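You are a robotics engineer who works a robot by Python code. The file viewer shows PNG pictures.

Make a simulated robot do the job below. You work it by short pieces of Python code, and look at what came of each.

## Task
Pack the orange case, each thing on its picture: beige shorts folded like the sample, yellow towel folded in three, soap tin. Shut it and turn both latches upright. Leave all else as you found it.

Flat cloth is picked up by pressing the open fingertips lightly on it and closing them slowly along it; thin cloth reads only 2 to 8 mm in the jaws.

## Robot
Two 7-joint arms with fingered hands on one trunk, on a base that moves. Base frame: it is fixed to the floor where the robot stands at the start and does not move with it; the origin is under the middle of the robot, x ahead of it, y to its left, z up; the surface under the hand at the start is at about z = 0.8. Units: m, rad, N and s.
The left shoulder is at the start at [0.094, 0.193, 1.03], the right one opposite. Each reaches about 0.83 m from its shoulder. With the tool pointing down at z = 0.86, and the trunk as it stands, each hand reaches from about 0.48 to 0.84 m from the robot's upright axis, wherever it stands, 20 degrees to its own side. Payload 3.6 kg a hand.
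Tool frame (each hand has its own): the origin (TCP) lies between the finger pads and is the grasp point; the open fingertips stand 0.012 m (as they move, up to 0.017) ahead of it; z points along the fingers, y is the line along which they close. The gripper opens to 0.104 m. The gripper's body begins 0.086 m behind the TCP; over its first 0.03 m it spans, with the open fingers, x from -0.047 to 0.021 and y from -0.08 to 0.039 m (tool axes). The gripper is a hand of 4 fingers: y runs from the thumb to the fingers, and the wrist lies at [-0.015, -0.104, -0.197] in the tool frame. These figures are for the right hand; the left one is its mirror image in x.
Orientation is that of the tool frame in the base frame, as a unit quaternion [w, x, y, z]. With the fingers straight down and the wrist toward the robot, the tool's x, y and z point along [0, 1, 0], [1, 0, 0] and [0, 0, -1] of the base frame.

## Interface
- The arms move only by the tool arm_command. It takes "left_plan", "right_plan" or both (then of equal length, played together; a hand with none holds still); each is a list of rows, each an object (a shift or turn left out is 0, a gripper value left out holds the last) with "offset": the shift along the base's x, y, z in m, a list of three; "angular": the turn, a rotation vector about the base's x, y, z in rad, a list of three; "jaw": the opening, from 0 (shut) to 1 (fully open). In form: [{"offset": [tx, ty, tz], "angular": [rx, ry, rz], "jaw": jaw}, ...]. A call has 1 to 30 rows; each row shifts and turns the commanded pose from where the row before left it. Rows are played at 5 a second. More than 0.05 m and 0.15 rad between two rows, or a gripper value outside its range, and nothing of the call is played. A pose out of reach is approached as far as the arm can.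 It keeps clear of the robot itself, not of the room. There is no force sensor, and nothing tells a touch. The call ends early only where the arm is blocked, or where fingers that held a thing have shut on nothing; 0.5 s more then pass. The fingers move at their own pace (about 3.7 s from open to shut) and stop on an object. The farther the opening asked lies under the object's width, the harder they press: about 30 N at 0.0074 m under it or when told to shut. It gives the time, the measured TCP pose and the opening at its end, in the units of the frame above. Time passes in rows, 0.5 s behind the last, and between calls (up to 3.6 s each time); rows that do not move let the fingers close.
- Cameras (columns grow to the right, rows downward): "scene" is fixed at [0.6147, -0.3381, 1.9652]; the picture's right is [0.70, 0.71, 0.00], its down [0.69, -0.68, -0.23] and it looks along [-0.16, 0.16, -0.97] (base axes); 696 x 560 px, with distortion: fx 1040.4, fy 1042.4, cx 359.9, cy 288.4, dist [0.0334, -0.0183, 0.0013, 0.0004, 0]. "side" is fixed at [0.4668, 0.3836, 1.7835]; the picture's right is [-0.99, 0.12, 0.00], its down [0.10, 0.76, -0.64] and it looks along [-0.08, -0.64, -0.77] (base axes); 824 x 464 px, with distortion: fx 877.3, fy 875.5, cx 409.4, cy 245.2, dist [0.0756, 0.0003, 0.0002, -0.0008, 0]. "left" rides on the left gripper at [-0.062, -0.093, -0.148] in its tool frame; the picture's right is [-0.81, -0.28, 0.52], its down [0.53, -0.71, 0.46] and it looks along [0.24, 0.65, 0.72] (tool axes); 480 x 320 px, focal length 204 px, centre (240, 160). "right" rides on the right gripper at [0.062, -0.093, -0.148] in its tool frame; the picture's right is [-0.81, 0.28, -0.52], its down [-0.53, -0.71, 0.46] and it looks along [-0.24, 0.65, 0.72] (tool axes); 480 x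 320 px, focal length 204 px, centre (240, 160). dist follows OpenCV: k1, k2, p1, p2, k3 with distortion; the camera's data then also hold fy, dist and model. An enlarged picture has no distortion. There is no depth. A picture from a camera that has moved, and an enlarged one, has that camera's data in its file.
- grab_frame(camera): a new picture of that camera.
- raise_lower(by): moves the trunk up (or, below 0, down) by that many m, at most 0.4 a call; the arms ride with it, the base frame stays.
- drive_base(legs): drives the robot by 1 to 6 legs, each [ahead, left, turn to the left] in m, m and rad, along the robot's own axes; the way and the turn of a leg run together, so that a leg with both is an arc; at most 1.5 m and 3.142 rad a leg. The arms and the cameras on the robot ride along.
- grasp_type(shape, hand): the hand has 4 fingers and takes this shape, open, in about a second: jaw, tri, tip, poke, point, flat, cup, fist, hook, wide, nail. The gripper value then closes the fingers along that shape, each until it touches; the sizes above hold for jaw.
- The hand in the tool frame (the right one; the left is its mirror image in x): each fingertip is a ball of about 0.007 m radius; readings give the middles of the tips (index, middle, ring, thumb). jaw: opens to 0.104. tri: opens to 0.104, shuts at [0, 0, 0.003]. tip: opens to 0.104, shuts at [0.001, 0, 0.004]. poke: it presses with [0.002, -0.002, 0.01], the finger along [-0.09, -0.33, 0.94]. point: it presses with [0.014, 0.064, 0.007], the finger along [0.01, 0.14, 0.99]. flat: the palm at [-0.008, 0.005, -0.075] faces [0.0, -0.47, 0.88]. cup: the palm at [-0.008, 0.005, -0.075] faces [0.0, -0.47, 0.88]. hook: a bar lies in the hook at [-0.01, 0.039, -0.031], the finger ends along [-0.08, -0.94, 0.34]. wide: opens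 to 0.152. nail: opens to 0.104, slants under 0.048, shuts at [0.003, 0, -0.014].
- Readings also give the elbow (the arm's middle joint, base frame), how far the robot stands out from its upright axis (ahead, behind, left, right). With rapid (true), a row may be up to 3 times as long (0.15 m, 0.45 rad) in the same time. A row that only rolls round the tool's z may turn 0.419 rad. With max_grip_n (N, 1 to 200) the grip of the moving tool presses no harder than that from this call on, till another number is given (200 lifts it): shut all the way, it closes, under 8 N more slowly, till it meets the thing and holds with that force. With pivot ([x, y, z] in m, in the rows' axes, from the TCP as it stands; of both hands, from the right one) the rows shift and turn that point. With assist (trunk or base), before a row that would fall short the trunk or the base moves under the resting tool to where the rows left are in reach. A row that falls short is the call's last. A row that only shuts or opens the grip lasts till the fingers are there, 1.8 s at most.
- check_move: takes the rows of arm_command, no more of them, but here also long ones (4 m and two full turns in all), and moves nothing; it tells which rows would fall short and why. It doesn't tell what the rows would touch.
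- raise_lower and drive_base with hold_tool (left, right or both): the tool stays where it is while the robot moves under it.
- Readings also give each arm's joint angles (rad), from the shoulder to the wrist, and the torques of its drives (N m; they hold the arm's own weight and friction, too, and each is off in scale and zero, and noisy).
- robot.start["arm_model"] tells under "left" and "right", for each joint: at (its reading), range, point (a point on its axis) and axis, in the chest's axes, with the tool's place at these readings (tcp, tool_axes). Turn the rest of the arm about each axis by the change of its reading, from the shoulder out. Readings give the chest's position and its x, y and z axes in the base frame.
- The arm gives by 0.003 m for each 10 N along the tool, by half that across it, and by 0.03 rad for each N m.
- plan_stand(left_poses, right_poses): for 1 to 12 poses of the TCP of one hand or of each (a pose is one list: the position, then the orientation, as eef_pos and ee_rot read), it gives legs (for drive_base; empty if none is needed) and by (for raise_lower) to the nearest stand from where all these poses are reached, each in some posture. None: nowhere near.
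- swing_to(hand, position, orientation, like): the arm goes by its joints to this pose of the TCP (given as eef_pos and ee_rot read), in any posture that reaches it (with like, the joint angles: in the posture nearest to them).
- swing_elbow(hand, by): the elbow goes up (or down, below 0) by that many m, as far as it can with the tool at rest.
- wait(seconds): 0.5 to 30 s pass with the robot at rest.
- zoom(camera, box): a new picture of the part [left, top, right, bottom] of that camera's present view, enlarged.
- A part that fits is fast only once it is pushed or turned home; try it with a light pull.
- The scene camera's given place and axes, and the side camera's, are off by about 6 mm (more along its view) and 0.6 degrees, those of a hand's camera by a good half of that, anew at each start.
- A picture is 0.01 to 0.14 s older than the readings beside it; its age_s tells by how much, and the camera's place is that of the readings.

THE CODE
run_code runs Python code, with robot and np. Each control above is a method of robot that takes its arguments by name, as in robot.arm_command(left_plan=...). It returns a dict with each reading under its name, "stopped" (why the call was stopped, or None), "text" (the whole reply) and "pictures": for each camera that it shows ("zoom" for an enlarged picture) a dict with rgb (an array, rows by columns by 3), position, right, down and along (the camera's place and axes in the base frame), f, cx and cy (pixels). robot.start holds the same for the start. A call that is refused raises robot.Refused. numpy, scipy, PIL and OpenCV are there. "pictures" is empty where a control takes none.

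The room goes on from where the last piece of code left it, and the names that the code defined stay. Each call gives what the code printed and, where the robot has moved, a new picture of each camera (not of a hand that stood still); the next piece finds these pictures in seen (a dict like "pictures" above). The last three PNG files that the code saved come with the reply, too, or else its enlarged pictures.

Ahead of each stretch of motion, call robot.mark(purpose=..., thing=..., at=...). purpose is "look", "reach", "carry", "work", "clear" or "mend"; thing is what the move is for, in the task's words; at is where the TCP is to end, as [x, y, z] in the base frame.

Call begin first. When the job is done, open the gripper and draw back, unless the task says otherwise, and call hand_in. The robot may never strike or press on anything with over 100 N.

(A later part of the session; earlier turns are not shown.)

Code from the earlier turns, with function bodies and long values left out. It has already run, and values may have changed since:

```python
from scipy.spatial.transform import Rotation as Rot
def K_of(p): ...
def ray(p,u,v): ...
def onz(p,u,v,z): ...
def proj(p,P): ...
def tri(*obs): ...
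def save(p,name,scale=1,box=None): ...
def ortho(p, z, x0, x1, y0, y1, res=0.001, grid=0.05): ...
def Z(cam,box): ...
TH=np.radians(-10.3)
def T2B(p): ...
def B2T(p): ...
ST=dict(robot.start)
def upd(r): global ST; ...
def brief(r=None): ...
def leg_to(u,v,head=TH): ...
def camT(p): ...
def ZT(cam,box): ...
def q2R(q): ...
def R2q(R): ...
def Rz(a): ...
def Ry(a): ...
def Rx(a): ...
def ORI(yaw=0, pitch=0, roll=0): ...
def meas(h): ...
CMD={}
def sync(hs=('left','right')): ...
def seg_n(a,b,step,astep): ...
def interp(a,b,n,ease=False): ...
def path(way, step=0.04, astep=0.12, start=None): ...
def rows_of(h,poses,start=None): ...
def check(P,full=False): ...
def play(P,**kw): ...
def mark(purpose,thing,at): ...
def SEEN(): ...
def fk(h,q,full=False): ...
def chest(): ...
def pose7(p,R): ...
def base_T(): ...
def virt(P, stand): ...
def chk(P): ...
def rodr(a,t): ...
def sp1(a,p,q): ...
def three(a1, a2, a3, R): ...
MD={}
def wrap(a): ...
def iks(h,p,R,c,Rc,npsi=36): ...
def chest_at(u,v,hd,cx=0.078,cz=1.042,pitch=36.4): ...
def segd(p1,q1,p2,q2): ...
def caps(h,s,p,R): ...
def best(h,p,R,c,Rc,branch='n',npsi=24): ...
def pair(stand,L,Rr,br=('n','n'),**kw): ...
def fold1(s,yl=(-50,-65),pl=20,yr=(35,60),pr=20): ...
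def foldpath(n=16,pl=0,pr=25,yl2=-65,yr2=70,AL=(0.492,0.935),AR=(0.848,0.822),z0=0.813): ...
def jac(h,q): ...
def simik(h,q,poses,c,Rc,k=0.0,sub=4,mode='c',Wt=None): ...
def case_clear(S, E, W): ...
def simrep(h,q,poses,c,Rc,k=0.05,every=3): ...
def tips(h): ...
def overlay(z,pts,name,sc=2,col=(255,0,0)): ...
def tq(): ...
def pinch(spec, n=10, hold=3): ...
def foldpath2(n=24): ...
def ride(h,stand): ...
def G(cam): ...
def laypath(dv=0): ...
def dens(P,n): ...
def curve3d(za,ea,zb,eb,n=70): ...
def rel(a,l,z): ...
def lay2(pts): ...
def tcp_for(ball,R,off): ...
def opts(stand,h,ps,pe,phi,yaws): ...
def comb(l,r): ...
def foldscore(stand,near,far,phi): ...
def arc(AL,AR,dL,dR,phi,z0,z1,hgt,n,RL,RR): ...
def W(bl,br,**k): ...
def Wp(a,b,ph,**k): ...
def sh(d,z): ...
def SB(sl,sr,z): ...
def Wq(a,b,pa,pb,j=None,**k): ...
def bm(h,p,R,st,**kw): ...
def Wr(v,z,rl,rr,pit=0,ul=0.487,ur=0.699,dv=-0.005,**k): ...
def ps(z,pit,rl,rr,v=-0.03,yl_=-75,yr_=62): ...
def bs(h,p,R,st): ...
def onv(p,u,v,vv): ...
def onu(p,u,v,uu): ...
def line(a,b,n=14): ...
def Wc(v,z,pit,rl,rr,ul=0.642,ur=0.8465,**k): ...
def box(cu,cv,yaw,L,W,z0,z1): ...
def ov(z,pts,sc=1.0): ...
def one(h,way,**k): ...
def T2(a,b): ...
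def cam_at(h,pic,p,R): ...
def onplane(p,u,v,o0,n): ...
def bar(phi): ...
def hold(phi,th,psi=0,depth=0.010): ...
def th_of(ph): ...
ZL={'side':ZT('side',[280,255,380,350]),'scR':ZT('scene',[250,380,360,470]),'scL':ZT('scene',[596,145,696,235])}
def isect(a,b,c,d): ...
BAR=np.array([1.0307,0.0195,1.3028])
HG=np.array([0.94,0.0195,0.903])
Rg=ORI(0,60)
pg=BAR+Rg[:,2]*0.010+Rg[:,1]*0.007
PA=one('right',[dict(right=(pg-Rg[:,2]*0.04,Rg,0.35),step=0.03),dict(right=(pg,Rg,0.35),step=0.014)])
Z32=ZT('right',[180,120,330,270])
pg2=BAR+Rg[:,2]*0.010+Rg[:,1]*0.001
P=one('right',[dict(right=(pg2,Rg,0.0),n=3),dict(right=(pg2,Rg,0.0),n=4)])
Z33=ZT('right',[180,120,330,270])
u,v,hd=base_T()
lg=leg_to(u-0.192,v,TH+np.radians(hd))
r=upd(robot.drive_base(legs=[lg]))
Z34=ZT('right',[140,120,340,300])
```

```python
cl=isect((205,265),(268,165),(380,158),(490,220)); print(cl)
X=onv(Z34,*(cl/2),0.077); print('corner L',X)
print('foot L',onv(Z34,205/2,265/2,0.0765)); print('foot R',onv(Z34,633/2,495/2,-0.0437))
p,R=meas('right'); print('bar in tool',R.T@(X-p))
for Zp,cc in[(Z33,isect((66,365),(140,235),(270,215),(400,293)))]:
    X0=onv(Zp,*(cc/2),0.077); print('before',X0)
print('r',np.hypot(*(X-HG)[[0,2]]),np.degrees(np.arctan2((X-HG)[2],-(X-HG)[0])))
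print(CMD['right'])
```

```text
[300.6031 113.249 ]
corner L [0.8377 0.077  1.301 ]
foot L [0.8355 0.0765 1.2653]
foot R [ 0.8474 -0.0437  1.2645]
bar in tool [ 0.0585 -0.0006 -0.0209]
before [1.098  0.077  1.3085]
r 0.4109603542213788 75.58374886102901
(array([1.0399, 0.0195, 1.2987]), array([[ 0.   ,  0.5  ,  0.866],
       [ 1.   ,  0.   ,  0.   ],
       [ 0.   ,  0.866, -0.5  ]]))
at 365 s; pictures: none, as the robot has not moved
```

```python
u,v,hd=base_T(); A0=(0.15094556,0.02397577,20.154874)
Rr=Rz(hd-A0[2])
p_c=np.array([u,v,0])+Rr@(CMD['right'][0]-np.array([A0[0],A0[1],0])); R_c=Rr@CMD['right'][1]
print(p_c, meas('right')[0])
sync(['left']); CMD['right']=(p_c,R_c)
HG=np.array([0.938,0.0185,0.903]); RB=0.410
def th2(ph): return float(np.interp(ph,[0,20,45,75.6],[68,56,42,30]))
phs=[74,71,67,63,59,55,51,47,43,39,35,31,27,23,19,15.5,12.5,10]
P1={'right':[hold(ph,th2(ph),depth=0.020)+(0.0,) for ph in phs]}
print([np.round(x[0],3) for x in P1['right'][:3]])
Pall={'right':P1['right']+[hold(ph,th2(ph),depth=0.020)+(0.0,) for ph in(7,4,2,0,-1)]}
check(Pall)
c_,Rc_=chest()
_=simrep('right',np.array(ST['right_joint angles']),Pall['right'],c_,Rc_,every=4)
```

```text
[0.8506 0.0142 1.2987] [0.8561 0.0185 1.2913]
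[array([0.842, 0.018, 1.287]), array([0.822, 0.018, 1.28 ]), array([0.795, 0.018, 1.269])]
every row is in reach
right fingertips at the last pose, as now bent (base frame): [[0.539, -0.069, 0.87], [0.527, -0.083, 0.869], [0.528, -0.099, 0.873], [0.531, -0.072, 0.87]]
r 0 E [ 0.407 -0.128  1.152] W [0.619 0.003 1.298] clear 0.208 mg 0.37 [ 2.6   0.43 -1.32  0.72  0.39 -0.76  0.89]
r 4 E [ 0.404 -0.212  1.123] W [0.522 0.003 1.276] clear 0.184 mg 0.43 [ 2.53  0.71 -1.26  1.44  0.41 -1.24  1.  ]
r 8 E [ 0.396 -0.251  1.096] W [0.437 0.003 1.228] clear 0.165 mg 0.44 [ 2.44  0.85 -1.22  1.9   0.47 -1.57  1.13]
r 12 E [ 0.393 -0.268  1.066] W [0.381 0.003 1.165] clear 0.143 mg 0.22 [ 2.31  0.91 -1.2   2.21  0.55 -1.79  1.29]
r 16 E [ 0.39  -0.277  1.029] W [0.36  0.003 1.095] clear 0.118 mg 0.14 [ 2.14  0.95 -1.25  2.37  0.54 -1.85  1.45]
r 20 E [ 0.385 -0.282  0.998] W [0.362 0.003 1.039] clear 0.103 mg 0.13 [ 2.    0.97 -1.31  2.39  0.48 -1.8   1.53]
r 22 E [ 0.383 -0.284  0.989] W [0.365 0.003 1.021] clear 0.100 mg 0.14 [ 1.95  0.97 -1.33  2.38  0.45 -1.77  1.55]
right min clear 0.100 min margin 0.12
at 365 s; pictures: scene, side
```

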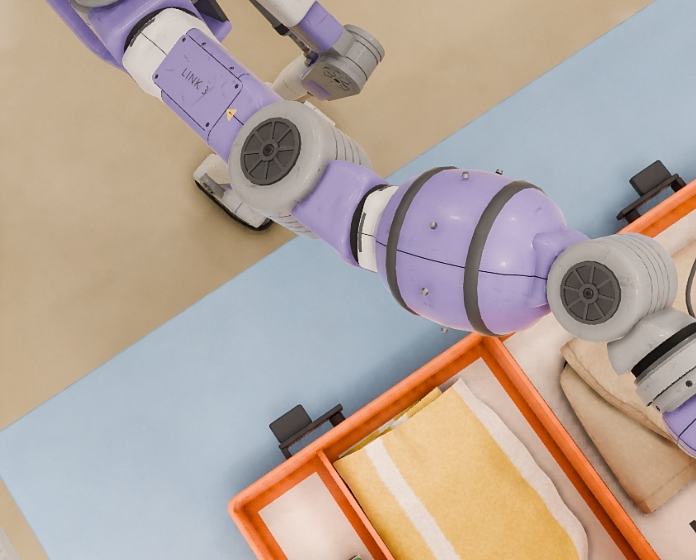

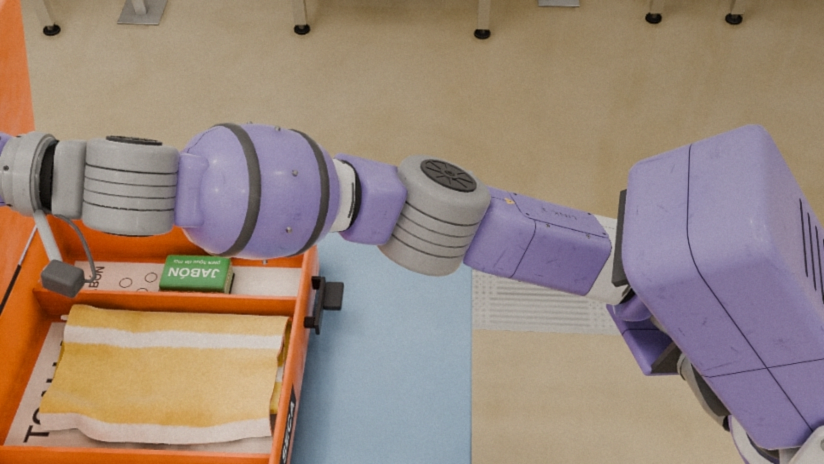

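```python
sdZ,scZ=ZL['side'],ZL['scR']
print(sdZ['rgb'].shape,scZ['rgb'].shape)
pairs={'tab outer-far top':((478,131),(124,283)),'tab outer-near top':((467,245),(315,152)),'tab inner-far top':((394,129),(193,393)),'tab inner-near top':((384,243),(390,257)),
'bar far top':((378,104),(188,415)),'bar near top':((347,335),(572,155))}
for k,(a,b) in pairs.items():
    X,e=tri((sdZ,*a),(scZ,*b)); print(k,X.round(4),e)
save(ZL['scL'],'a.png')
print(MD['right']['rg'],MD['left']['rg'])
```

```text
(460, 824, 3) (562, 696, 3)
tab outer-far top [ 0.518  -0.2401  0.8646] [0.0024, 0.0024]
tab outer-near top [ 0.5174 -0.2016  0.8646] [0.0027, 0.0027]
tab inner-far top [ 0.5405 -0.2404  0.8639] [0.0017, 0.0017]
tab inner-near top [ 0.5394 -0.2009  0.8649] [0.0026, 0.0026]
bar far top [ 0.5443 -0.2429  0.8718] [0.0013, 0.0013]
bar near top [ 0.5439 -0.1661  0.8719] [0.0019, 0.0019]
[[-1.1519  2.9671]
 [-0.4014  2.5656]
 [-2.5656  2.5656]
 [ 0.0349  2.5133]
 [-2.8623  2.8623]
 [-2.0071  2.0071]
 [-3.002   3.002 ]] [[-1.1519  2.9671]
 [-0.4014  2.5656]
 [-2.5656  2.5656]
 [ 0.0349  2.5133]
 [-2.8623  2.8623]
 [-2.0071  2.0071]
 [-3.002   3.002 ]]
at 365 s; pictures: a.png
```

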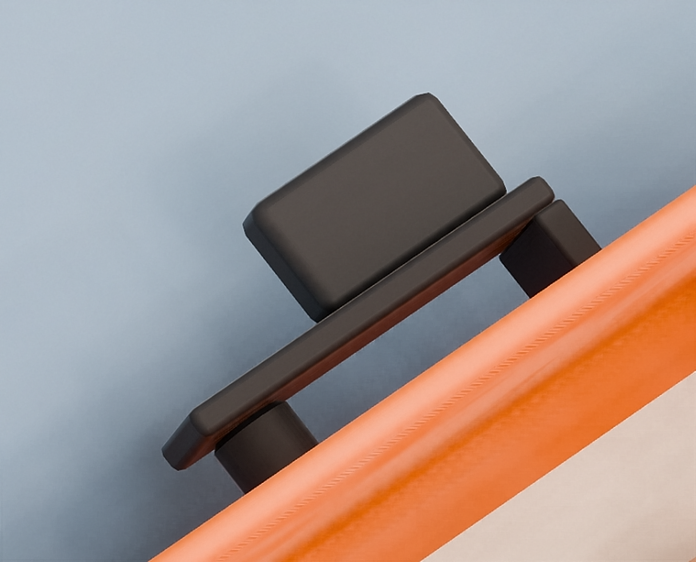

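```python
PV={'right':np.array([0.530,-0.182,0.858]),'left':np.array([0.530,0.218,0.858])}
SG={'right':-1,'left':1}
def lat(l,al,th=12,sup=True,yaw=0,rad=0.042,du=0.0):
    s=SG[l]; Ra=Rx(s*al); R=ORI(yaw,90-th)
    if sup: R=R@Rz(180)
    return PV[l]+Ra@np.array([du,s*rad,0]),Ra@R
for su in(-0.06,-0.12,-0.18,-0.24):
  for h,l in[('right','right'),('right','left')]:
    for sup,th in[(True,12),(False,35)]:
        st=(su,0.018,0)
        print(su,h,l,'sup' if sup else 'pro',[bs(h,*lat(l,al,th,sup),st) for al in(0,30,60,90)])
```

```text
-0.06 right right sup [0.32, 0.33, 0.32, 0.36]
-0.06 right right pro [0.28, 0.23, 0.2, 0.21]
-0.06 right left sup [-1, 0.23, 0.46, 0.62]
-0.06 right left pro [0.06, 0.12, 0.19, 0.13]
-0.12 right right sup [0.57, 0.47, 0.35, 0.36]
-0.12 right right pro [0.5, 0.45, 0.42, 0.43]
-0.12 right left sup [-1, 0.19, 0.43, 0.58]
-0.12 right left pro [0.02, 0.1, 0.17, 0.14]
-0.18 right right sup [0.79, 0.58, 0.4, 0.27]
-0.18 right right pro [0.74, 0.69, 0.67, 0.68]
-0.18 right left sup [-1, 0.07, 0.36, 0.49]
-0.18 right left pro [-1, -1, 0.09, 0.1]
-0.24 right right sup [0.66, 0.61, 0.49, 0.27]
-0.24 right right pro [1.03, 0.97, 0.95, 0.96]
-0.24 right left sup [-1, -1, 0.18, 0.34]
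-0.24 right left pro [-1, -1, -1, -1]
at 365 s; pictures: none, as the robot has not moved
```

```python
for su in(-0.16,-0.20):
  c_,Rc_=chest_at(su,0.018,0)
  for sup,th in[(True,12),(True,25),(False,35)]:
    print('--',su,sup,th)
    for al in(0,45,90):
        p,R=lat('right',al,th,sup); so=best('right',p,R,c_,Rc_,npsi=24)
        if so:
            s=so[0]; pts=c_+(Rc_@fk('right',s['q'],True)[2].T).T
            print(al,'mg %.2f'%s['mg'],s['q'].round(2),'E',pts[3].round(3),'W',pts[5].round(3),'cam',(p+R@np.array([0.062,-0.093,-0.148])).round(3))
for st in[(-0.16,0.018,0),(-0.2,0.018,0)]:
    c_,Rc_=chest_at(*st)
    print(st)
    for ph in(50,45,40,30,20,10,0):
        p,R=hold(ph,th2(ph),depth=0.02); so=best('right',p,R,c_,Rc_,npsi=24)
        if so:
            s=so[0]; pts=c_+(Rc_@fk('right',s['q'],True)[2].T).T
            print(ph,'mg %.2f'%s['mg'],s['q'].round(2),'E',pts[3].round(3))
        else: print(ph,None)
```

```text
-- -0.16 True 12
0 mg 0.75 [ 2.02  0.91 -1.41  1.76  0.9  -1.14 -2.19] E [ 0.145 -0.404  0.995] W [ 0.359 -0.209  1.001] cam [ 0.405 -0.286  0.98 ]
45 mg 0.42 [ 2.33  0.62 -1.9   1.73  0.66 -1.59 -2.23] E [ 0.204 -0.332  1.054] W [ 0.359 -0.1    0.978] cam [ 0.405 -0.169  1.018]
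90 mg 0.33 [ 1.16 -0.07 -0.36  1.55 -1.29 -1.3   2.63] E [ 0.112 -0.142  0.774] W [ 0.359 -0.039  0.885] cam [ 0.405 -0.06   0.962]
-- -0.16 True 25
0 mg 0.66 [ 2.16  0.83 -1.49  1.59  1.2  -1.27 -2.34] E [ 0.166 -0.385  1.022] W [ 0.395 -0.209  1.036] cam [ 0.435 -0.286  1.005]
45 mg 0.37 [ 2.56  0.4  -2.19  1.53  1.1  -1.51 -2.18] E [ 0.218 -0.274  1.116] W [ 0.395 -0.075  1.003] cam [ 0.435 -0.152  1.035]
90 mg 0.25 [ 1.29 -0.14 -0.39  1.3  -1.41 -1.53  2.76] E [ 0.143 -0.121  0.803] W [ 0.395 -0.004  0.885] cam [ 0.435 -0.035  0.962]
-- -0.16 False 35
0 mg 0.66 [ 1.73  1.04 -1.44  1.86 -0.53 -0.86  1.86] E [ 0.099 -0.429  0.95 ] W [ 0.309 -0.239  0.886] cam [ 0.355 -0.162  0.867]
45 mg 0.59 [ 1.98  0.98 -1.66  1.92 -0.39 -0.97  1.06] E [ 0.126 -0.418  0.984] W [ 0.309 -0.203  0.918] cam [ 0.355 -0.162  0.85 ]
90 mg 0.59 [ 2.05  0.85 -1.75  1.92 -0.33 -1.09  0.27] E [ 0.158 -0.39   0.99 ] W [ 0.309 -0.154  0.915] cam [ 0.355 -0.173  0.838]
-- -0.2 True 12
0 mg 0.72 [ 2.04  0.81 -1.41  1.57  0.93 -1.09 -2.28] E [ 0.127 -0.382  0.995] W [ 0.359 -0.209  1.001] cam [ 0.405 -0.286  0.98 ]
45 mg 0.51 [ 2.29  0.55 -1.87  1.53  0.65 -1.5  -2.31] E [ 0.175 -0.313  1.046] W [ 0.359 -0.1    0.978] cam [ 0.405 -0.169  1.018]
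90 mg 0.29 [ 1.27 -0.11 -0.31  1.35 -1.31 -1.24  2.71] E [ 0.099 -0.133  0.797] W [ 0.359 -0.039  0.885] cam [ 0.405 -0.06   0.962]
-- -0.2 True 25
0 mg 0.59 [ 2.37  0.71 -1.82  1.37  1.4  -1.08 -2.41] E [ 0.148 -0.356  1.064] W [ 0.395 -0.209  1.036] cam [ 0.435 -0.286  1.005]
45 mg 0.41 [ 2.49  0.34 -2.16  1.31  1.1  -1.46 -2.3 ] E [ 0.189 -0.254  1.099] W [ 0.395 -0.075  1.003] cam [ 0.435 -0.152  1.035]
90 mg 0.14 [ 2.25  0.07 -2.25  1.05  0.61 -1.87 -2.56] E [ 0.207 -0.174  1.025] W [ 0.395 -0.004  0.885] cam [ 0.435 -0.035  0.962]
-- -0.2 False 35
0 mg 0.83 [ 1.78  0.94 -1.45  1.68 -0.52 -0.78  1.88] E [ 0.084 -0.41   0.948] W [ 0.309 -0.239  0.886] cam [ 0.355 -0.162  0.867]
45 mg 0.77 [ 1.99  0.9  -1.64  1.75 -0.39 -0.87  1.07] E [ 0.106 -0.4    0.981] W [ 0.309 -0.203  0.918] cam [ 0.355 -0.162  0.85 ]
90 mg 0.77 [ 2.05  0.78 -1.72  1.75 -0.32 -0.98  0.29] E [ 0.133 -0.373  0.987] W [ 0.309 -0.154  0.915] cam [ 0.355 -0.173  0.838]
(-0.16, 0.018, 0)
50 None
45 mg 0.43 [ 2.46  0.03 -1.24  0.75  0.44 -0.89  0.94] E [ 0.234 -0.156  1.119]
40 mg 0.52 [ 2.39  0.12 -1.2   1.    0.4  -1.05  0.97] E [ 0.24  -0.185  1.099]
30 mg 0.62 [ 2.26  0.22 -1.15  1.31  0.37 -1.26  1.01] E [ 0.243 -0.216  1.059]
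20 mg 0.68 [ 2.29  0.32 -1.36  1.5   0.49 -1.31  1.21] E [ 0.238 -0.246  1.061]
10 mg 0.64 [ 2.33  0.36 -1.57  1.58  0.59 -1.28  1.38] E [ 0.234 -0.257  1.067]
0 mg 0.72 [ 2.17  0.36 -1.52  1.57  0.54 -1.28  1.35] E [ 0.237 -0.256  1.019]
(-0.2, 0.018, 0)
50 None
45 None
40 mg 0.39 [ 2.52 -0.02 -1.48  0.61  0.66 -0.78  0.97] E [ 0.19  -0.141  1.128]
30 mg 0.56 [ 2.41  0.17 -1.41  1.06  0.54 -1.04  1.1 ] E [ 0.199 -0.199  1.099]
20 mg 0.65 [ 2.29  0.25 -1.36  1.29  0.49 -1.18  1.14] E [ 0.202 -0.224  1.061]
10 mg 0.67 [ 2.15  0.27 -1.31  1.38  0.46 -1.25  1.14] E [ 0.202 -0.232  1.019]
0 mg 0.69 [ 2.16  0.29 -1.5   1.36  0.56 -1.17  1.26] E [ 0.201 -0.235  1.018]
at 365 s; pictures: none, as the robot has not moved
```

```python
phs=[74,71,67,63,59,55,51,47,43.5,41,39]
P1={'right':[hold(ph,th2(ph),depth=0.020)+(0.0,) for ph in phs]}
mark('work','lid of the orange case',P1['right'][-1][0])
r=play(P1); print(brief()); tq()
S35={'right':G('right')}
Z35=ZT('right',[140,120,340,300]); save(Z35,'a.png',2)
```

```text
err {'right': (array([ 0.003 ,  0.0039, -0.0058]), 0.009)} w {'right': 0.0} t 368.4
["right joints allow a turn about the tool's z of: [1.92, -3.84]"]
stopped None t 368.4 base [-0.0351, 0.0292, 0.168] trunk [-0.26, 0.276]
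left T [0.3342 0.563  1.0001] q [0.002, 0.706, 0.708, -0.001] w 0.0294 j [2.34, 1.325, -1.197, 1.716, 1.534, -1.436, 0.232]
right T [0.6365 0.0224 1.141 ] q [0.293, 0.708, 0.593, 0.247] w 0.0 j [2.461, 0.874, -1.297, 1.984, 0.499, -1.593, 1.216]
None
tqL [10.04, -1.64, 6.09, -0.2, -0.11, 0.67, 0.04] tqR [15.76, -2.47, 8.71, -1.22, -1.65, 0.95, 0.26]
tipsL [[-0.0061, 0.0209, 0.0038], [0.0114, 0.0203, 0.0042], [0.0273, 0.0216, -0.0002], [0.0003, -0.0219, 0.0032]]
tipsR [[0.0074, 0.0047, 0.0038], [-0.0101, -0.005, 0.0016], [-0.0261, -0.003, -0.0022], [0.0001, -0.0012, 0.0005]]
at 368 s; pictures: scene, right, side, a.png
```

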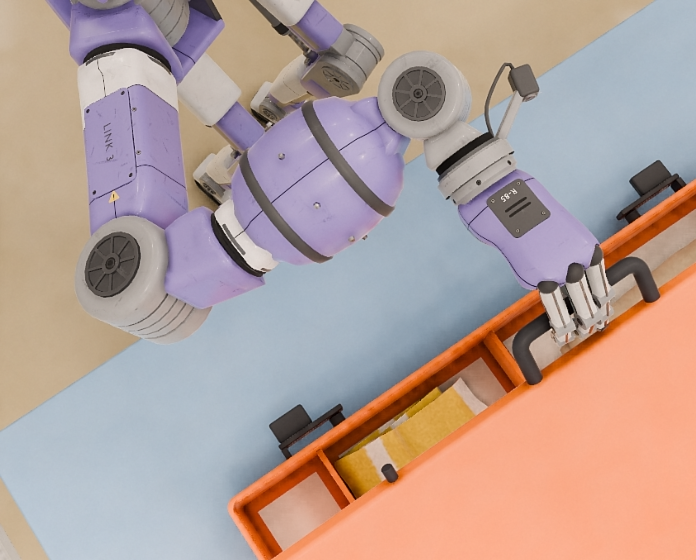

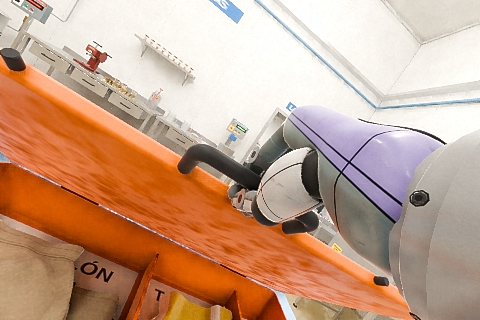

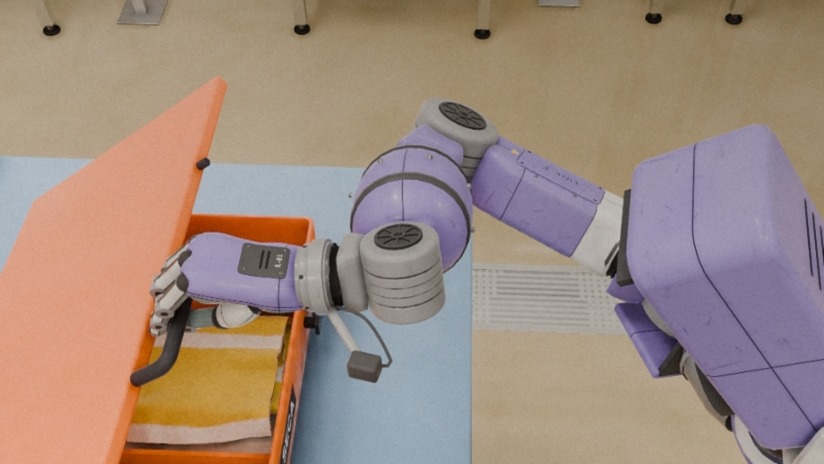

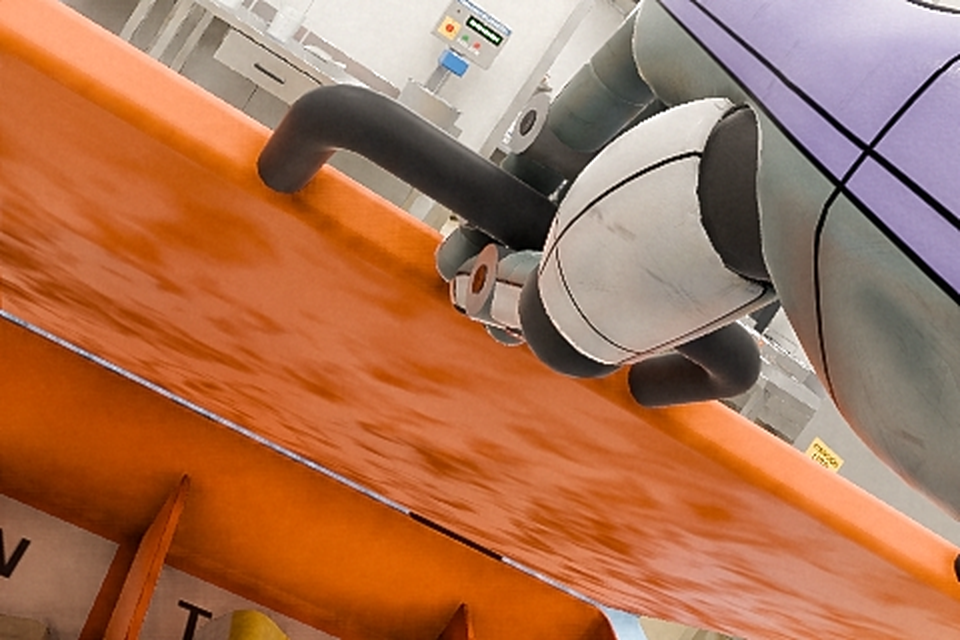

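```python
sync()
sc=G('scene'); sd=G('side'); S35['scene']=sc; S35['side']=sd
Zs=ZT('scene',[490,240,680,400]); save(Zs,'a.png')
Zd=ZT('side',[100,140,300,400]); save(Zd,'b.png')
print(Zs['rgb'].shape,Zd['rgb'].shape)
```

```text
(562, 696, 3) (460, 824, 3)
at 368 s; pictures: a.png, b.png
```

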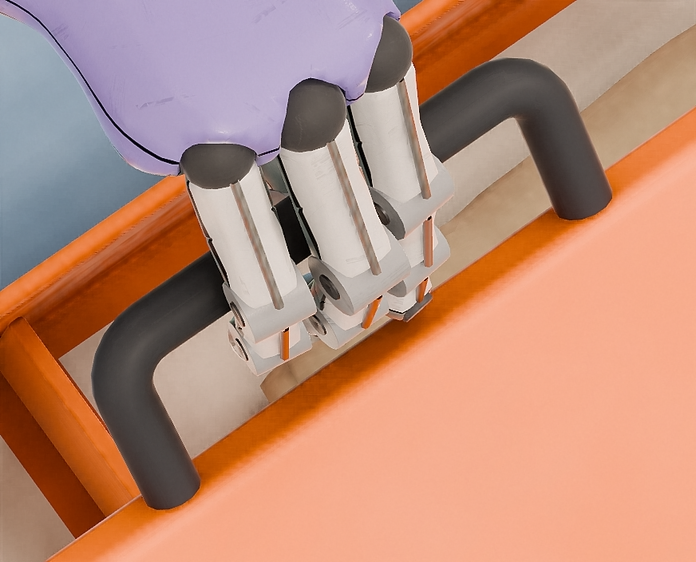

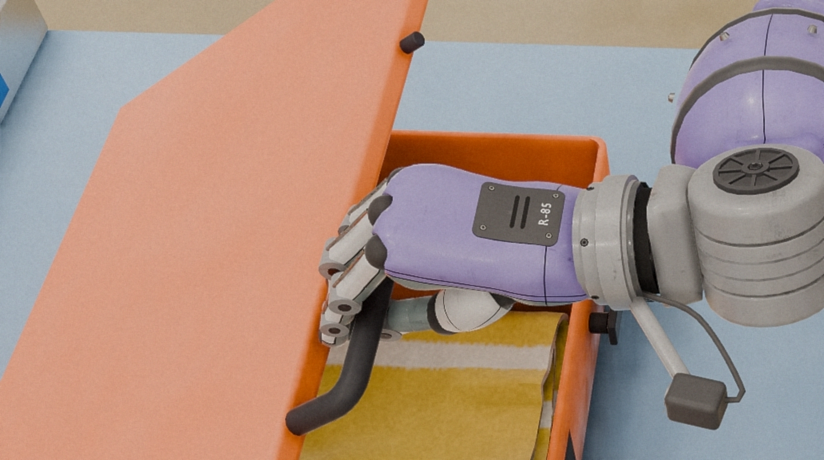

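```python
fL,e=tri((Zs,583,203),(Zd,295,423),(Z35,284/2,172/2)); print('foot L',fL,e)
fL2,e=tri((Zs,583,203),(Z35,284/2,172/2)); print('foot L',fL2,e)
fR,e=tri((Zs,172,490),(Z35,642/2,383/2)); print('foot R',fR,e)
fR2=onv(Z35,642/2,383/2,-0.0437); print(fR2)
cS=isect((583,203),(548,120),(430,135),(490,96)); cD=isect((295,423),(335,402),(362,350),(376,290)); 
cL,e=tri((Zs,*cS),(Zd,*cD)); print('corner',cL,e)
pegR,e=tri((Zd,408,45),(sc,392,477)); print('peg R',pegR,e)
F=[np.array([1.0225,1.2643]),np.array([0.8474,1.2645]),fR2[[0,2]]]
Am=np.array([2*(F[1]-F[0]),2*(F[2]-F[0])]); b=np.array([F[1]@F[1]-F[0]@F[0],F[2]@F[2]-F[0]@F[0]]); H=np.linalg.solve(Am,b); print('hinge',H,np.linalg.norm(F[0]-H))
p,R=meas('right')
d=(fR2-HG)*[1,0,1]; print('r',np.linalg.norm(d),'phi',np.degrees(np.arctan2(d[2],-d[0])))
b_=fR2+d/np.linalg.norm(d)*0.039; print('bar',b_,R.T@(b_-p))
```

```text
foot L [0.6446 0.078  1.1362] [0.001, 0.0017, 0.0021]
foot L [0.645  0.0772 1.1373] [0.0013, 0.0013]
foot R [ 0.6454 -0.0398  1.1372] [0.0, 0.0]
[ 0.6511 -0.0437  1.1359]
corner [0.613  0.0776 1.1612] [0.0017, 0.0017]
peg R [ 0.6433 -0.178   1.1362] [0.0008, 0.0008]
hinge [0.9346 0.9175] 0.35778410126607973
r 0.3694787035149418 phi 39.06763600129187
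bar [ 0.6209 -0.0437  1.1604] [-0.0659  0.0026 -0.0251]
at 368 s; pictures: none, as the robot has not moved
```

```python
Zd2=ZT('side',[130,240,270,350]); 
p,R=meas('right')
save(ov(Zd2,list(tips('right'))+[np.array([0.614,0.03,1.161]),np.array([0.645,0.03,1.137])],1.3),'a.png')
for nm,uv,vv in[('idx distal',(337,330),0.037),('idx mid',(343,308),0.037),('idx knuckle',(376,251),0.04),('mid mid',(329,270),0.02),('thumb dist',(388,334),0.031)]:
    X=onv(Zd,*uv,vv); print(nm,(R.T@(X-p)).round(4))
```

```text
idx distal [ 0.0147  0.0044 -0.014 ]
idx mid [ 0.0148  0.0129 -0.0325]
idx knuckle [ 0.018   0.0298 -0.0873]
mid mid [-0.0023  0.0245 -0.031 ]
thumb dist [ 0.0088 -0.0185 -0.0223]
at 368 s; pictures: a.png
```

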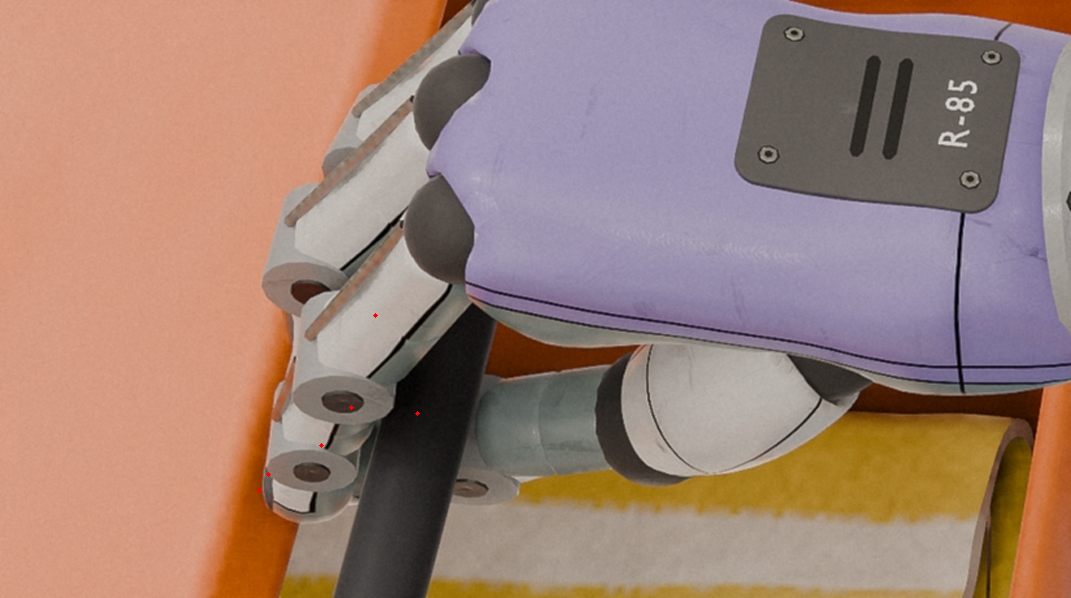

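```python
p_before=meas('right')
lg=leg_to(-0.165,0.018,TH); print(lg)
mark('work','lid of the orange case',p_before[0])
r=upd(robot.drive_base(legs=[lg],hold_tool='right')); 
print(r['stopped'], base_T()); print(brief()); tq()
print(meas('right')[0]-p_before[0], Rot.from_matrix(meas('right')[1]@p_before[1].T).as_rotvec())
print([l for l in r['text'].split('\n') if not l.startswith(('left_','right_'))])
```

```text
[-0.12475416008737227, 0.01736958130473762, -0.34776891295541595]
None (np.float64(-0.16569977034541875), np.float64(0.021417658776707704), np.float64(0.04405546715826484))
stopped None t 371.8 base [-0.1592, 0.0507, -0.179] trunk [-0.26, 0.276]
left T [0.3731 0.3975 0.9999] q [0.002, 0.819, 0.574, -0.001] w 0.0294 j [2.339, 1.325, -1.194, 1.716, 1.534, -1.438, 0.232]
right T [0.6382 0.0213 1.1411] q [0.294, 0.708, 0.594, 0.244] w 0.0 j [2.44, 0.143, -1.358, 1.007, 0.48, -1.004, 1.068]
None
tqL [10.23, -1.31, 6.09, -0.18, -0.19, 0.7, 0.02] tqR [21.99, 1.74, 6.93, -0.88, -1.44, 0.31, 0.19]
tipsL [[-0.0061, 0.0209, 0.0038], [0.0114, 0.0203, 0.0042], [0.0273, 0.0216, -0.0002], [0.0003, -0.0219, 0.0032]]
tipsR [[0.0074, 0.0047, 0.0038], [-0.0101, -0.005, 0.0016], [-0.0261, -0.003, -0.0022], [0.0014, -0.0009, 0.0014]]
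[ 0.0017 -0.0011  0.0001] [-0.006   0.0026 -0.0008]
['t: 371.8', 'trunk travel left (down, up): [-0.26, 0.276]', 'robot x, y, heading: [-0.1592, 0.0507, -0.179]', 'stands out: [0.82, 0.29, 0.55, 0.28]', 'chest position: [-0.08, 0.0354, 1.0443]', 'chest axes: [[0.7932, -0.1452, -0.5914], [0.1801, 0.9837, 0.0], [0.5817, -0.1065, 0.8064]]']
at 372 s; pictures: scene, left, side
```

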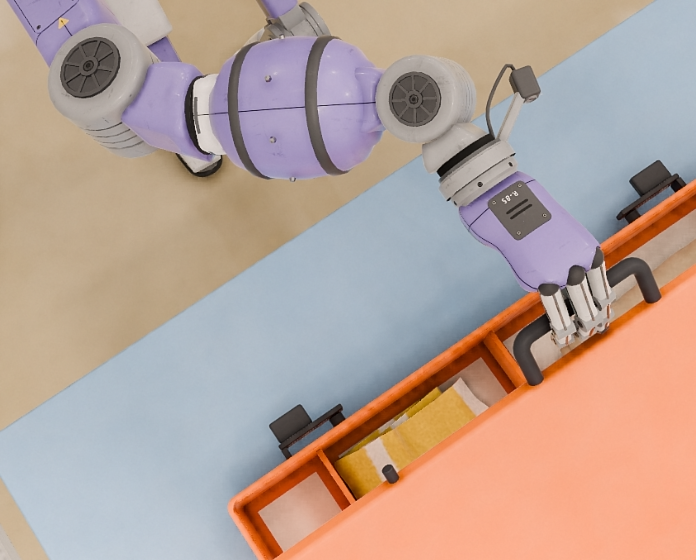

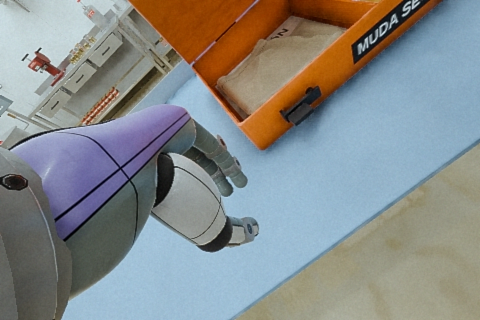

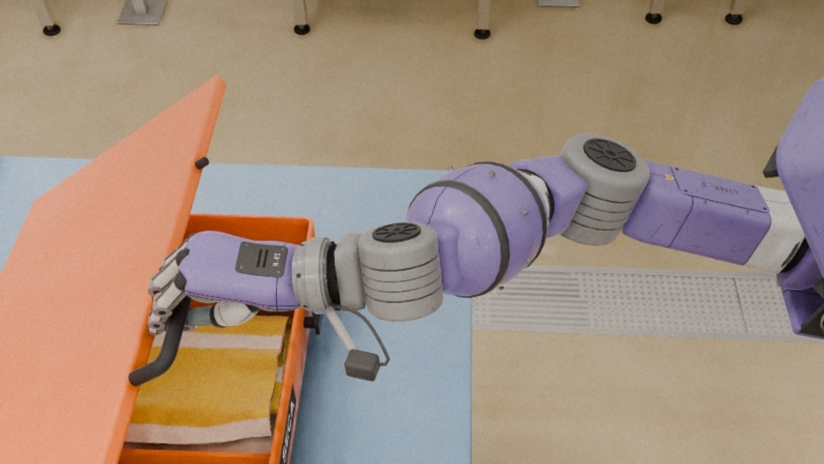

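```python
sync()
HG=np.array([0.935,0.0213,0.907]); 
b0=np.array([0.6155,0.0213,1.1613]); d=b0-HG; RB=float(np.hypot(d[0],d[2])); ph0=np.degrees(np.arctan2(d[2],-d[0])); print(RB,ph0)
p,R=meas('right'); bt=R.T@(b0-p); print(bt)
th0=np.degrees(np.arctan2(-R[2,2],R[0,2])); print(th0)
def hold3(ph):
    R=ORI(0,90-np.interp(ph,[0,ph0],[58,th0])); return bar(ph)-R@bt,R
phs=[37,34,30,26,22,18,14,10.5,7.5,5,3,1.7,0.8,0.2]
P2={'right':[hold3(ph)+(0.0,) for ph in phs]}
print(P2['right'][-1][0])
check(P2)
mark('work','lid of the orange case',P2['right'][-1][0])
r=play(P2); print(brief()); tq()
S36={'right':G('right'),'left':G('left')}
save(ZT('side',[200,200,420,464]),'a.png'); save(ZT('left',[220,0,440,160]),'b.png',2)
```

```text
0.408348796986106 38.5173743994769
[ 0.0001 -0.0018 -0.0303]
45.078671676397256
[0.5443 0.0212 0.8837]
every row is in reach
right fingertips at the last pose, as now bent (base frame): [[0.545, -0.071, 0.882], [0.533, -0.086, 0.88], [0.529, -0.102, 0.883], [0.538, -0.076, 0.882]]
err {'right': (array([-0.0009,  0.0001, -0.0004]), 0.005)} w {'right': 0.0007} t 375.8
["right joints allow a turn about the tool's z of: [1.745, -1.047]"]
stopped None t 375.8 base [-0.1592, 0.0507, -0.179] trunk [-0.26, 0.276]
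left T [0.3729 0.3978 1.    ] q [0.002, 0.819, 0.574, -0.001] w 0.0294 j [2.337, 1.325, -1.196, 1.716, 1.534, -1.435, 0.232]
right T [0.5433 0.0214 0.8833] q [0.213, 0.738, 0.615, 0.179] w 0.0007 j [2.058, 0.367, -1.501, 1.614, 0.251, -1.272, 1.429]
None
tqL [10.14, -1.4, 6.22, -0.32, -0.15, 0.65, 0.02] tqR [17.12, -0.83, 7.72, 0.72, -0.82, 0.01, 0.11]
tipsL [[-0.0061, 0.0209, 0.0038], [0.0114, 0.0203, 0.0042], [0.0273, 0.0216, -0.0002], [0.0003, -0.0219, 0.0032]]
tipsR [[0.0069, 0.0013, 0.003], [-0.0116, 0.0024, 0.004], [-0.0267, 0.0025, -0.0002], [-0.0009, -0.0022, -0.001]]
at 376 s; pictures: scene, right, side, a.png, b.png
```

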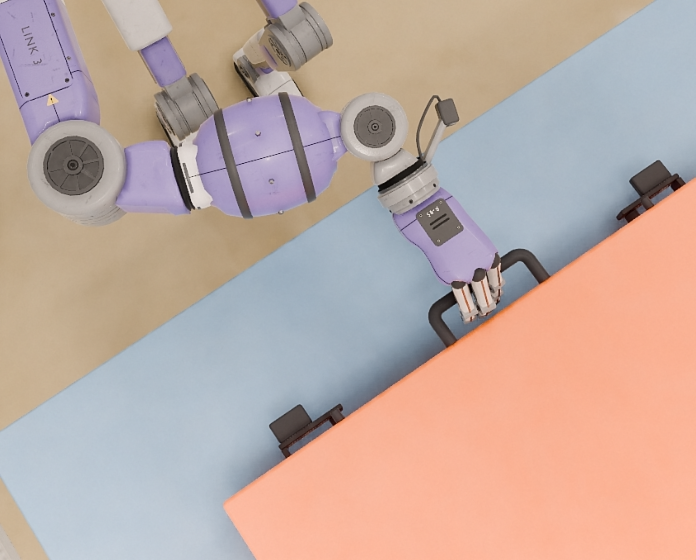

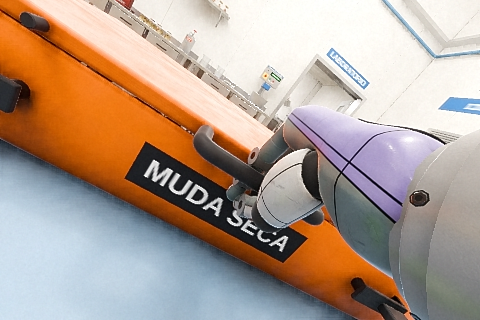

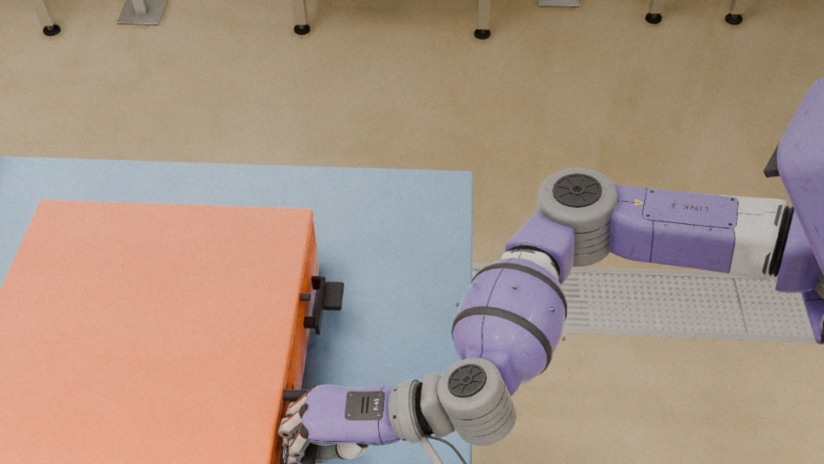

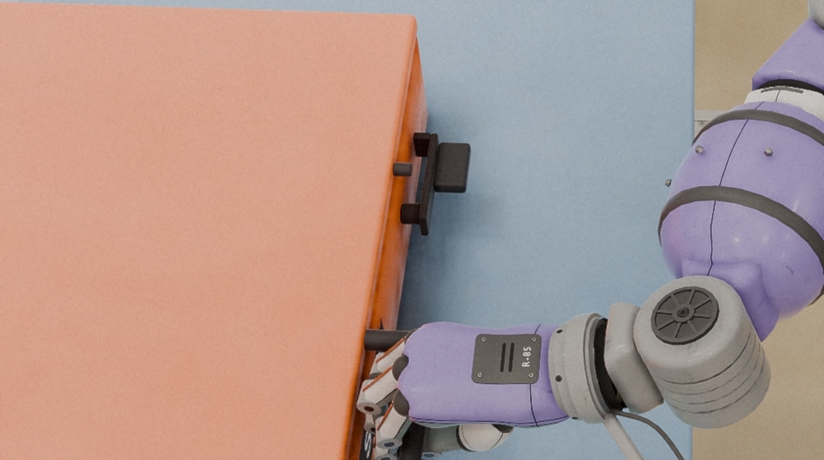

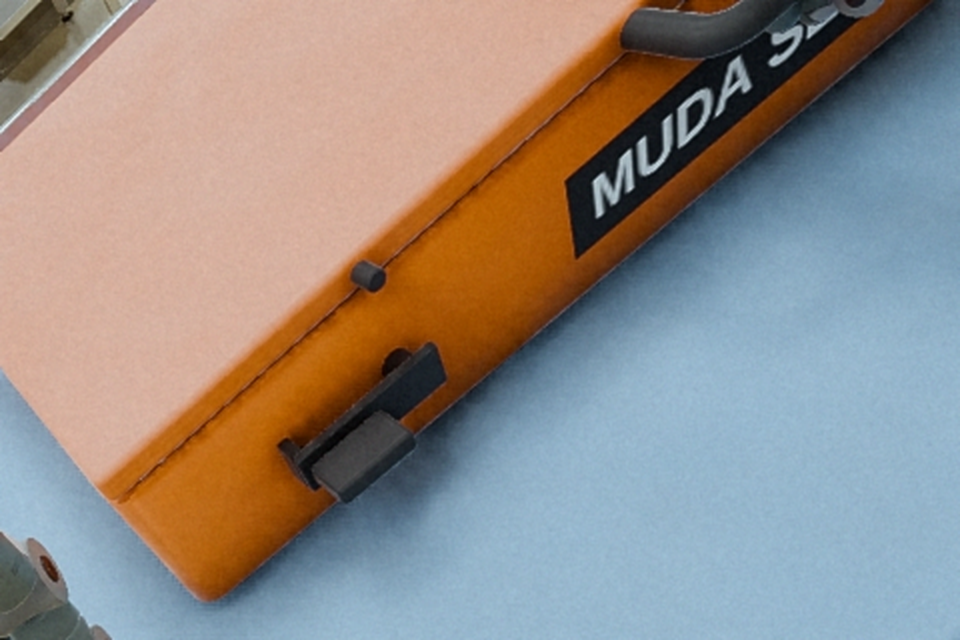

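```python
Zr_R=ZT('right',[330,250,435,320]); Zr_L=ZT('right',[0,0,180,120]); Zl_L=ZT('left',[268,55,352,125])
save(Zr_R,'a.png',2); save(Zr_L,'b.png',2); save(Zl_L,'c.png',2)
```

```text
at 376 s; pictures: a.png, b.png, c.png
```

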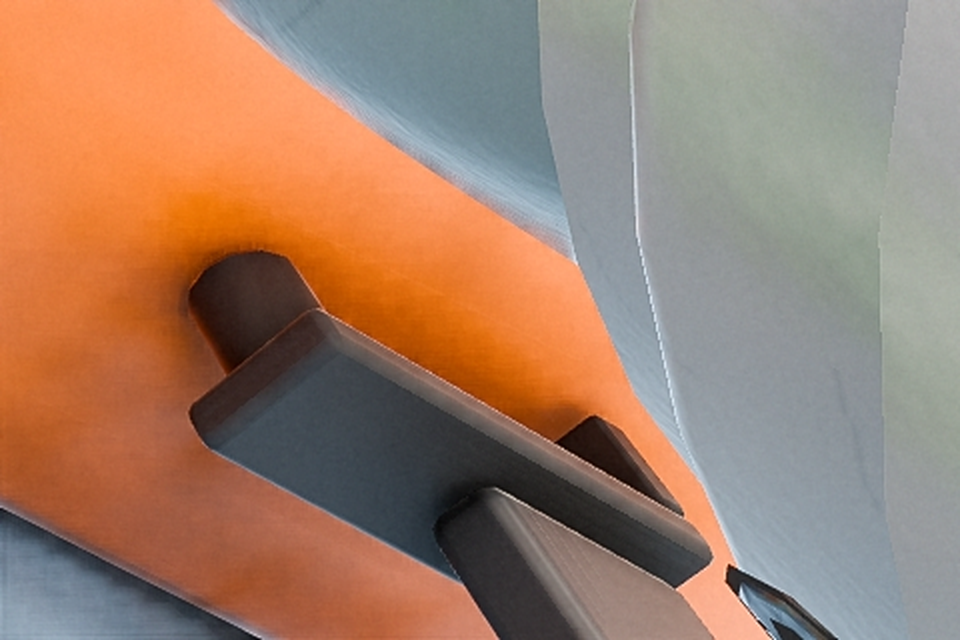

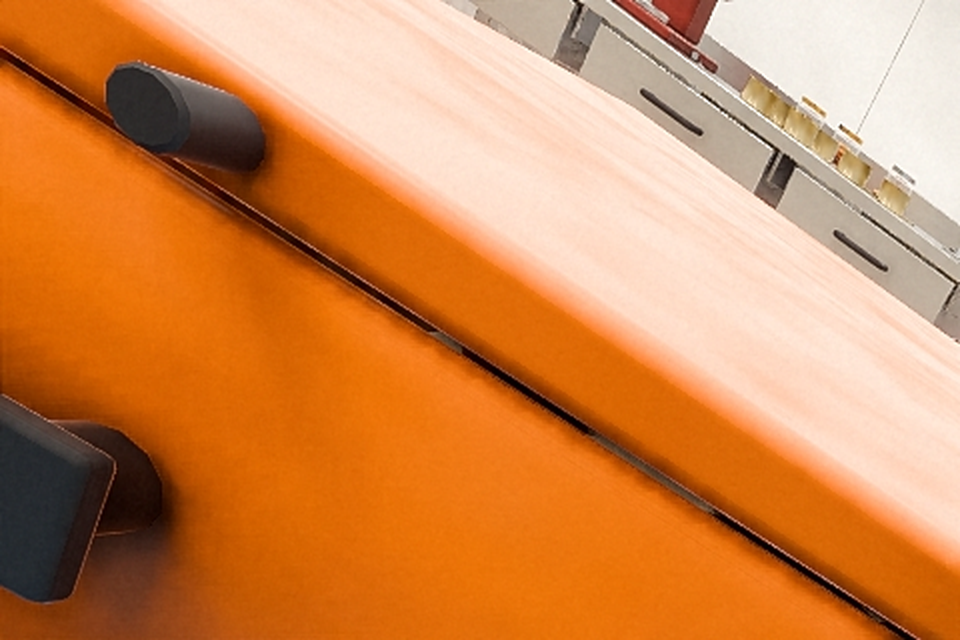

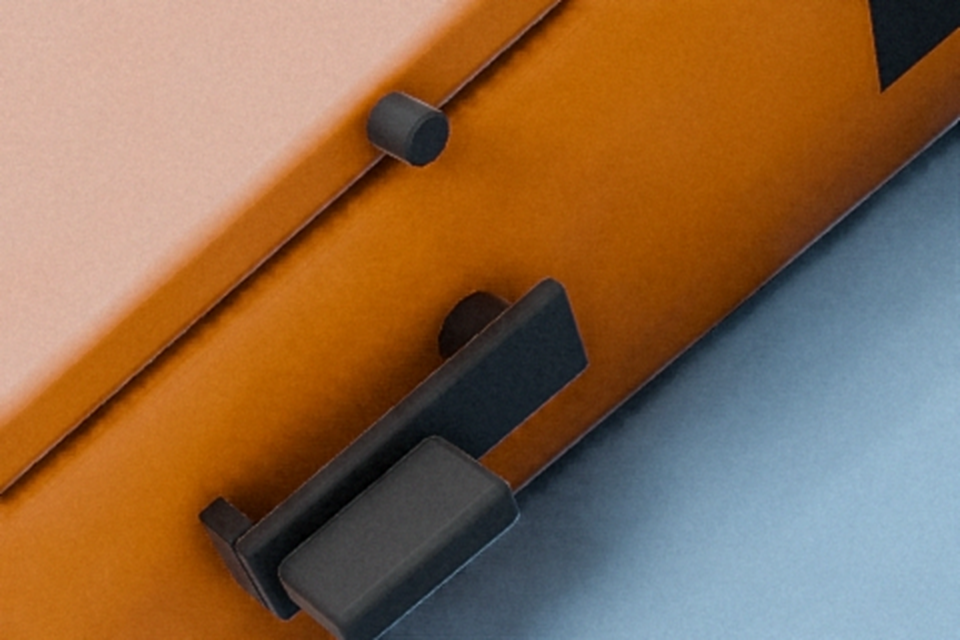

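```python
h_=lambda z,a,b:(z,a/2,b/2)
print('pegL',tri(h_(Zr_L,143,108),h_(Zl_L,428,137)))
print('barL inner top',tri(h_(Zr_L,105,468),h_(Zl_L,555,286)),tri(h_(Zr_L,105,468),h_(Zl_L,555,286),(ZL['scL'],190,412)))
print('barL inner bot',tri(h_(Zr_L,52,600),h_(Zl_L,587,368)))
for nm,a,b in[('tabL outer top inner',(510,492),(250,222)),('tabL outer top far',(335,612),(428,97)),('tabL bar top far',(284,573),(504,187)),('tabL bar top inner',(436,440),(320,310))]:
    print(nm,tri(h_(Zl_L,*a),(ZL['scL'],*b)))
print('barR inner top',tri(h_(Zr_R,330,328),(ZL['scR'],566,152)),tri(h_(Zr_R,330,328),(ZL['side'],352,335)))
print('barR inner bot',onu(Zr_R,105,222.5,0.541), 'top',onu(Zr_R,165,164,0.541),'far top',onu(Zr_R,705/2,557/2,0.541))
print('tabR at bar top',onu(Zr_R,244,245,0.541),'bot',onu(Zr_R,437/2,525/2,0.541))
print('seam',onu(Zr_L,300,216,0.565),onu(Zr_L,296,220.5,0.565))
```

```text
pegL (array([0.5538, 0.2161, 0.9107]), [0.0002, 0.0002])
barL inner top (array([0.5487, 0.2049, 0.8657]), [0.0009, 0.0009]) (array([0.5445, 0.2057, 0.8687]), [0.0038, 0.0013, 0.0032])
barL inner bot (array([0.5469, 0.205 , 0.8438]), [0.0016, 0.0016])
tabL outer top inner (array([0.5189, 0.242 , 0.8597]), [0.0001, 0.0001])
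tabL outer top far (array([0.5194, 0.2815, 0.8646]), [0.0009, 0.0009])
tabL bar top far (array([0.5395, 0.2822, 0.8622]), [0.0003, 0.0003])
tabL bar top inner (array([0.5397, 0.242 , 0.8618]), [0.0007, 0.0007])
barR inner top (array([ 0.5442, -0.166 ,  0.8695]), [0.0003, 0.0003]) (array([ 0.5424, -0.1668,  0.8702]), [0.0017, 0.0017])
barR inner bot [ 0.541  -0.1643  0.8485] top [ 0.541  -0.1615  0.8712] far top [ 0.541  -0.2389  0.8694]
tabR at bar top [ 0.541  -0.2025  0.8622] bot [ 0.541 -0.202  0.854]
seam [0.565  0.1599 0.904 ] [0.565  0.1603 0.9021]
at 376 s; pictures: none, as the robot has not moved
```

```python
def tool_of(z):
    # tool pose from a right-hand camera picture (uses the un-zoomed axes of the same moment)
    return None
print({k:(v if k!='rgb' else None) for k,v in Z32.items()})
pT=pg; RT=Rg
def on_toolx(z,a,b,p,R,x):
    o,r=ray(z,a,b); o=R.T@(o-p); r=R.T@r; return o+r*(x-o[0])/r[0]
for nm,uv,x in[('thumb distal disc',(378,458),0.009),('thumb tip front',(338,452),0.0),('thumb pad top',(372,412),0.0),('thumb mid-phalanx top',(450,408),0.0),('thumb mid-phalanx bottom',(450,535),0.0),('disc bottom',(372,510),0.009),('disc top',(388,410),0.009),('black ring bottom',(530,542),0.0),('idx distal',(437,165),0.015),('idx mid',(500,82),0.015),('idx tip',(420,243),0.006)]:
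    print(nm,on_toolx(Z32,uv[0]/2,uv[1]/2,pT,RT,x).round(4))
```

```text
{'position': array([0.8685, 0.081 , 1.2973]), 'right': array([-0.3095, -0.8116,  0.4956]), 'down': array([ 0.0385, -0.5314, -0.8462]), 'along': array([ 0.9501, -0.2427,  0.1957]), 'f': 435.5, 'cx': 208.0, 'cy': 85.3, 'age_s': 0.042, 'rgb': None}
thumb distal disc [ 0.009  -0.0384 -0.0245]
thumb tip front [ 0.     -0.0228  0.0176]
thumb pad top [-0.     -0.0166  0.0069]
thumb mid-phalanx top [ 0.     -0.0253 -0.0261]
thumb mid-phalanx bottom [ 0.     -0.0487 -0.0368]
disc bottom [ 0.009  -0.0476 -0.0284]
disc top [ 0.009  -0.0292 -0.0222]
black ring bottom [ 0.     -0.0527 -0.0567]
idx distal [ 0.015   0.0249 -0.0203]
idx mid [ 0.015   0.0367 -0.0382]
idx tip [ 0.006   0.0191 -0.0025]
at 376 s; pictures: none, as the robot has not moved
```

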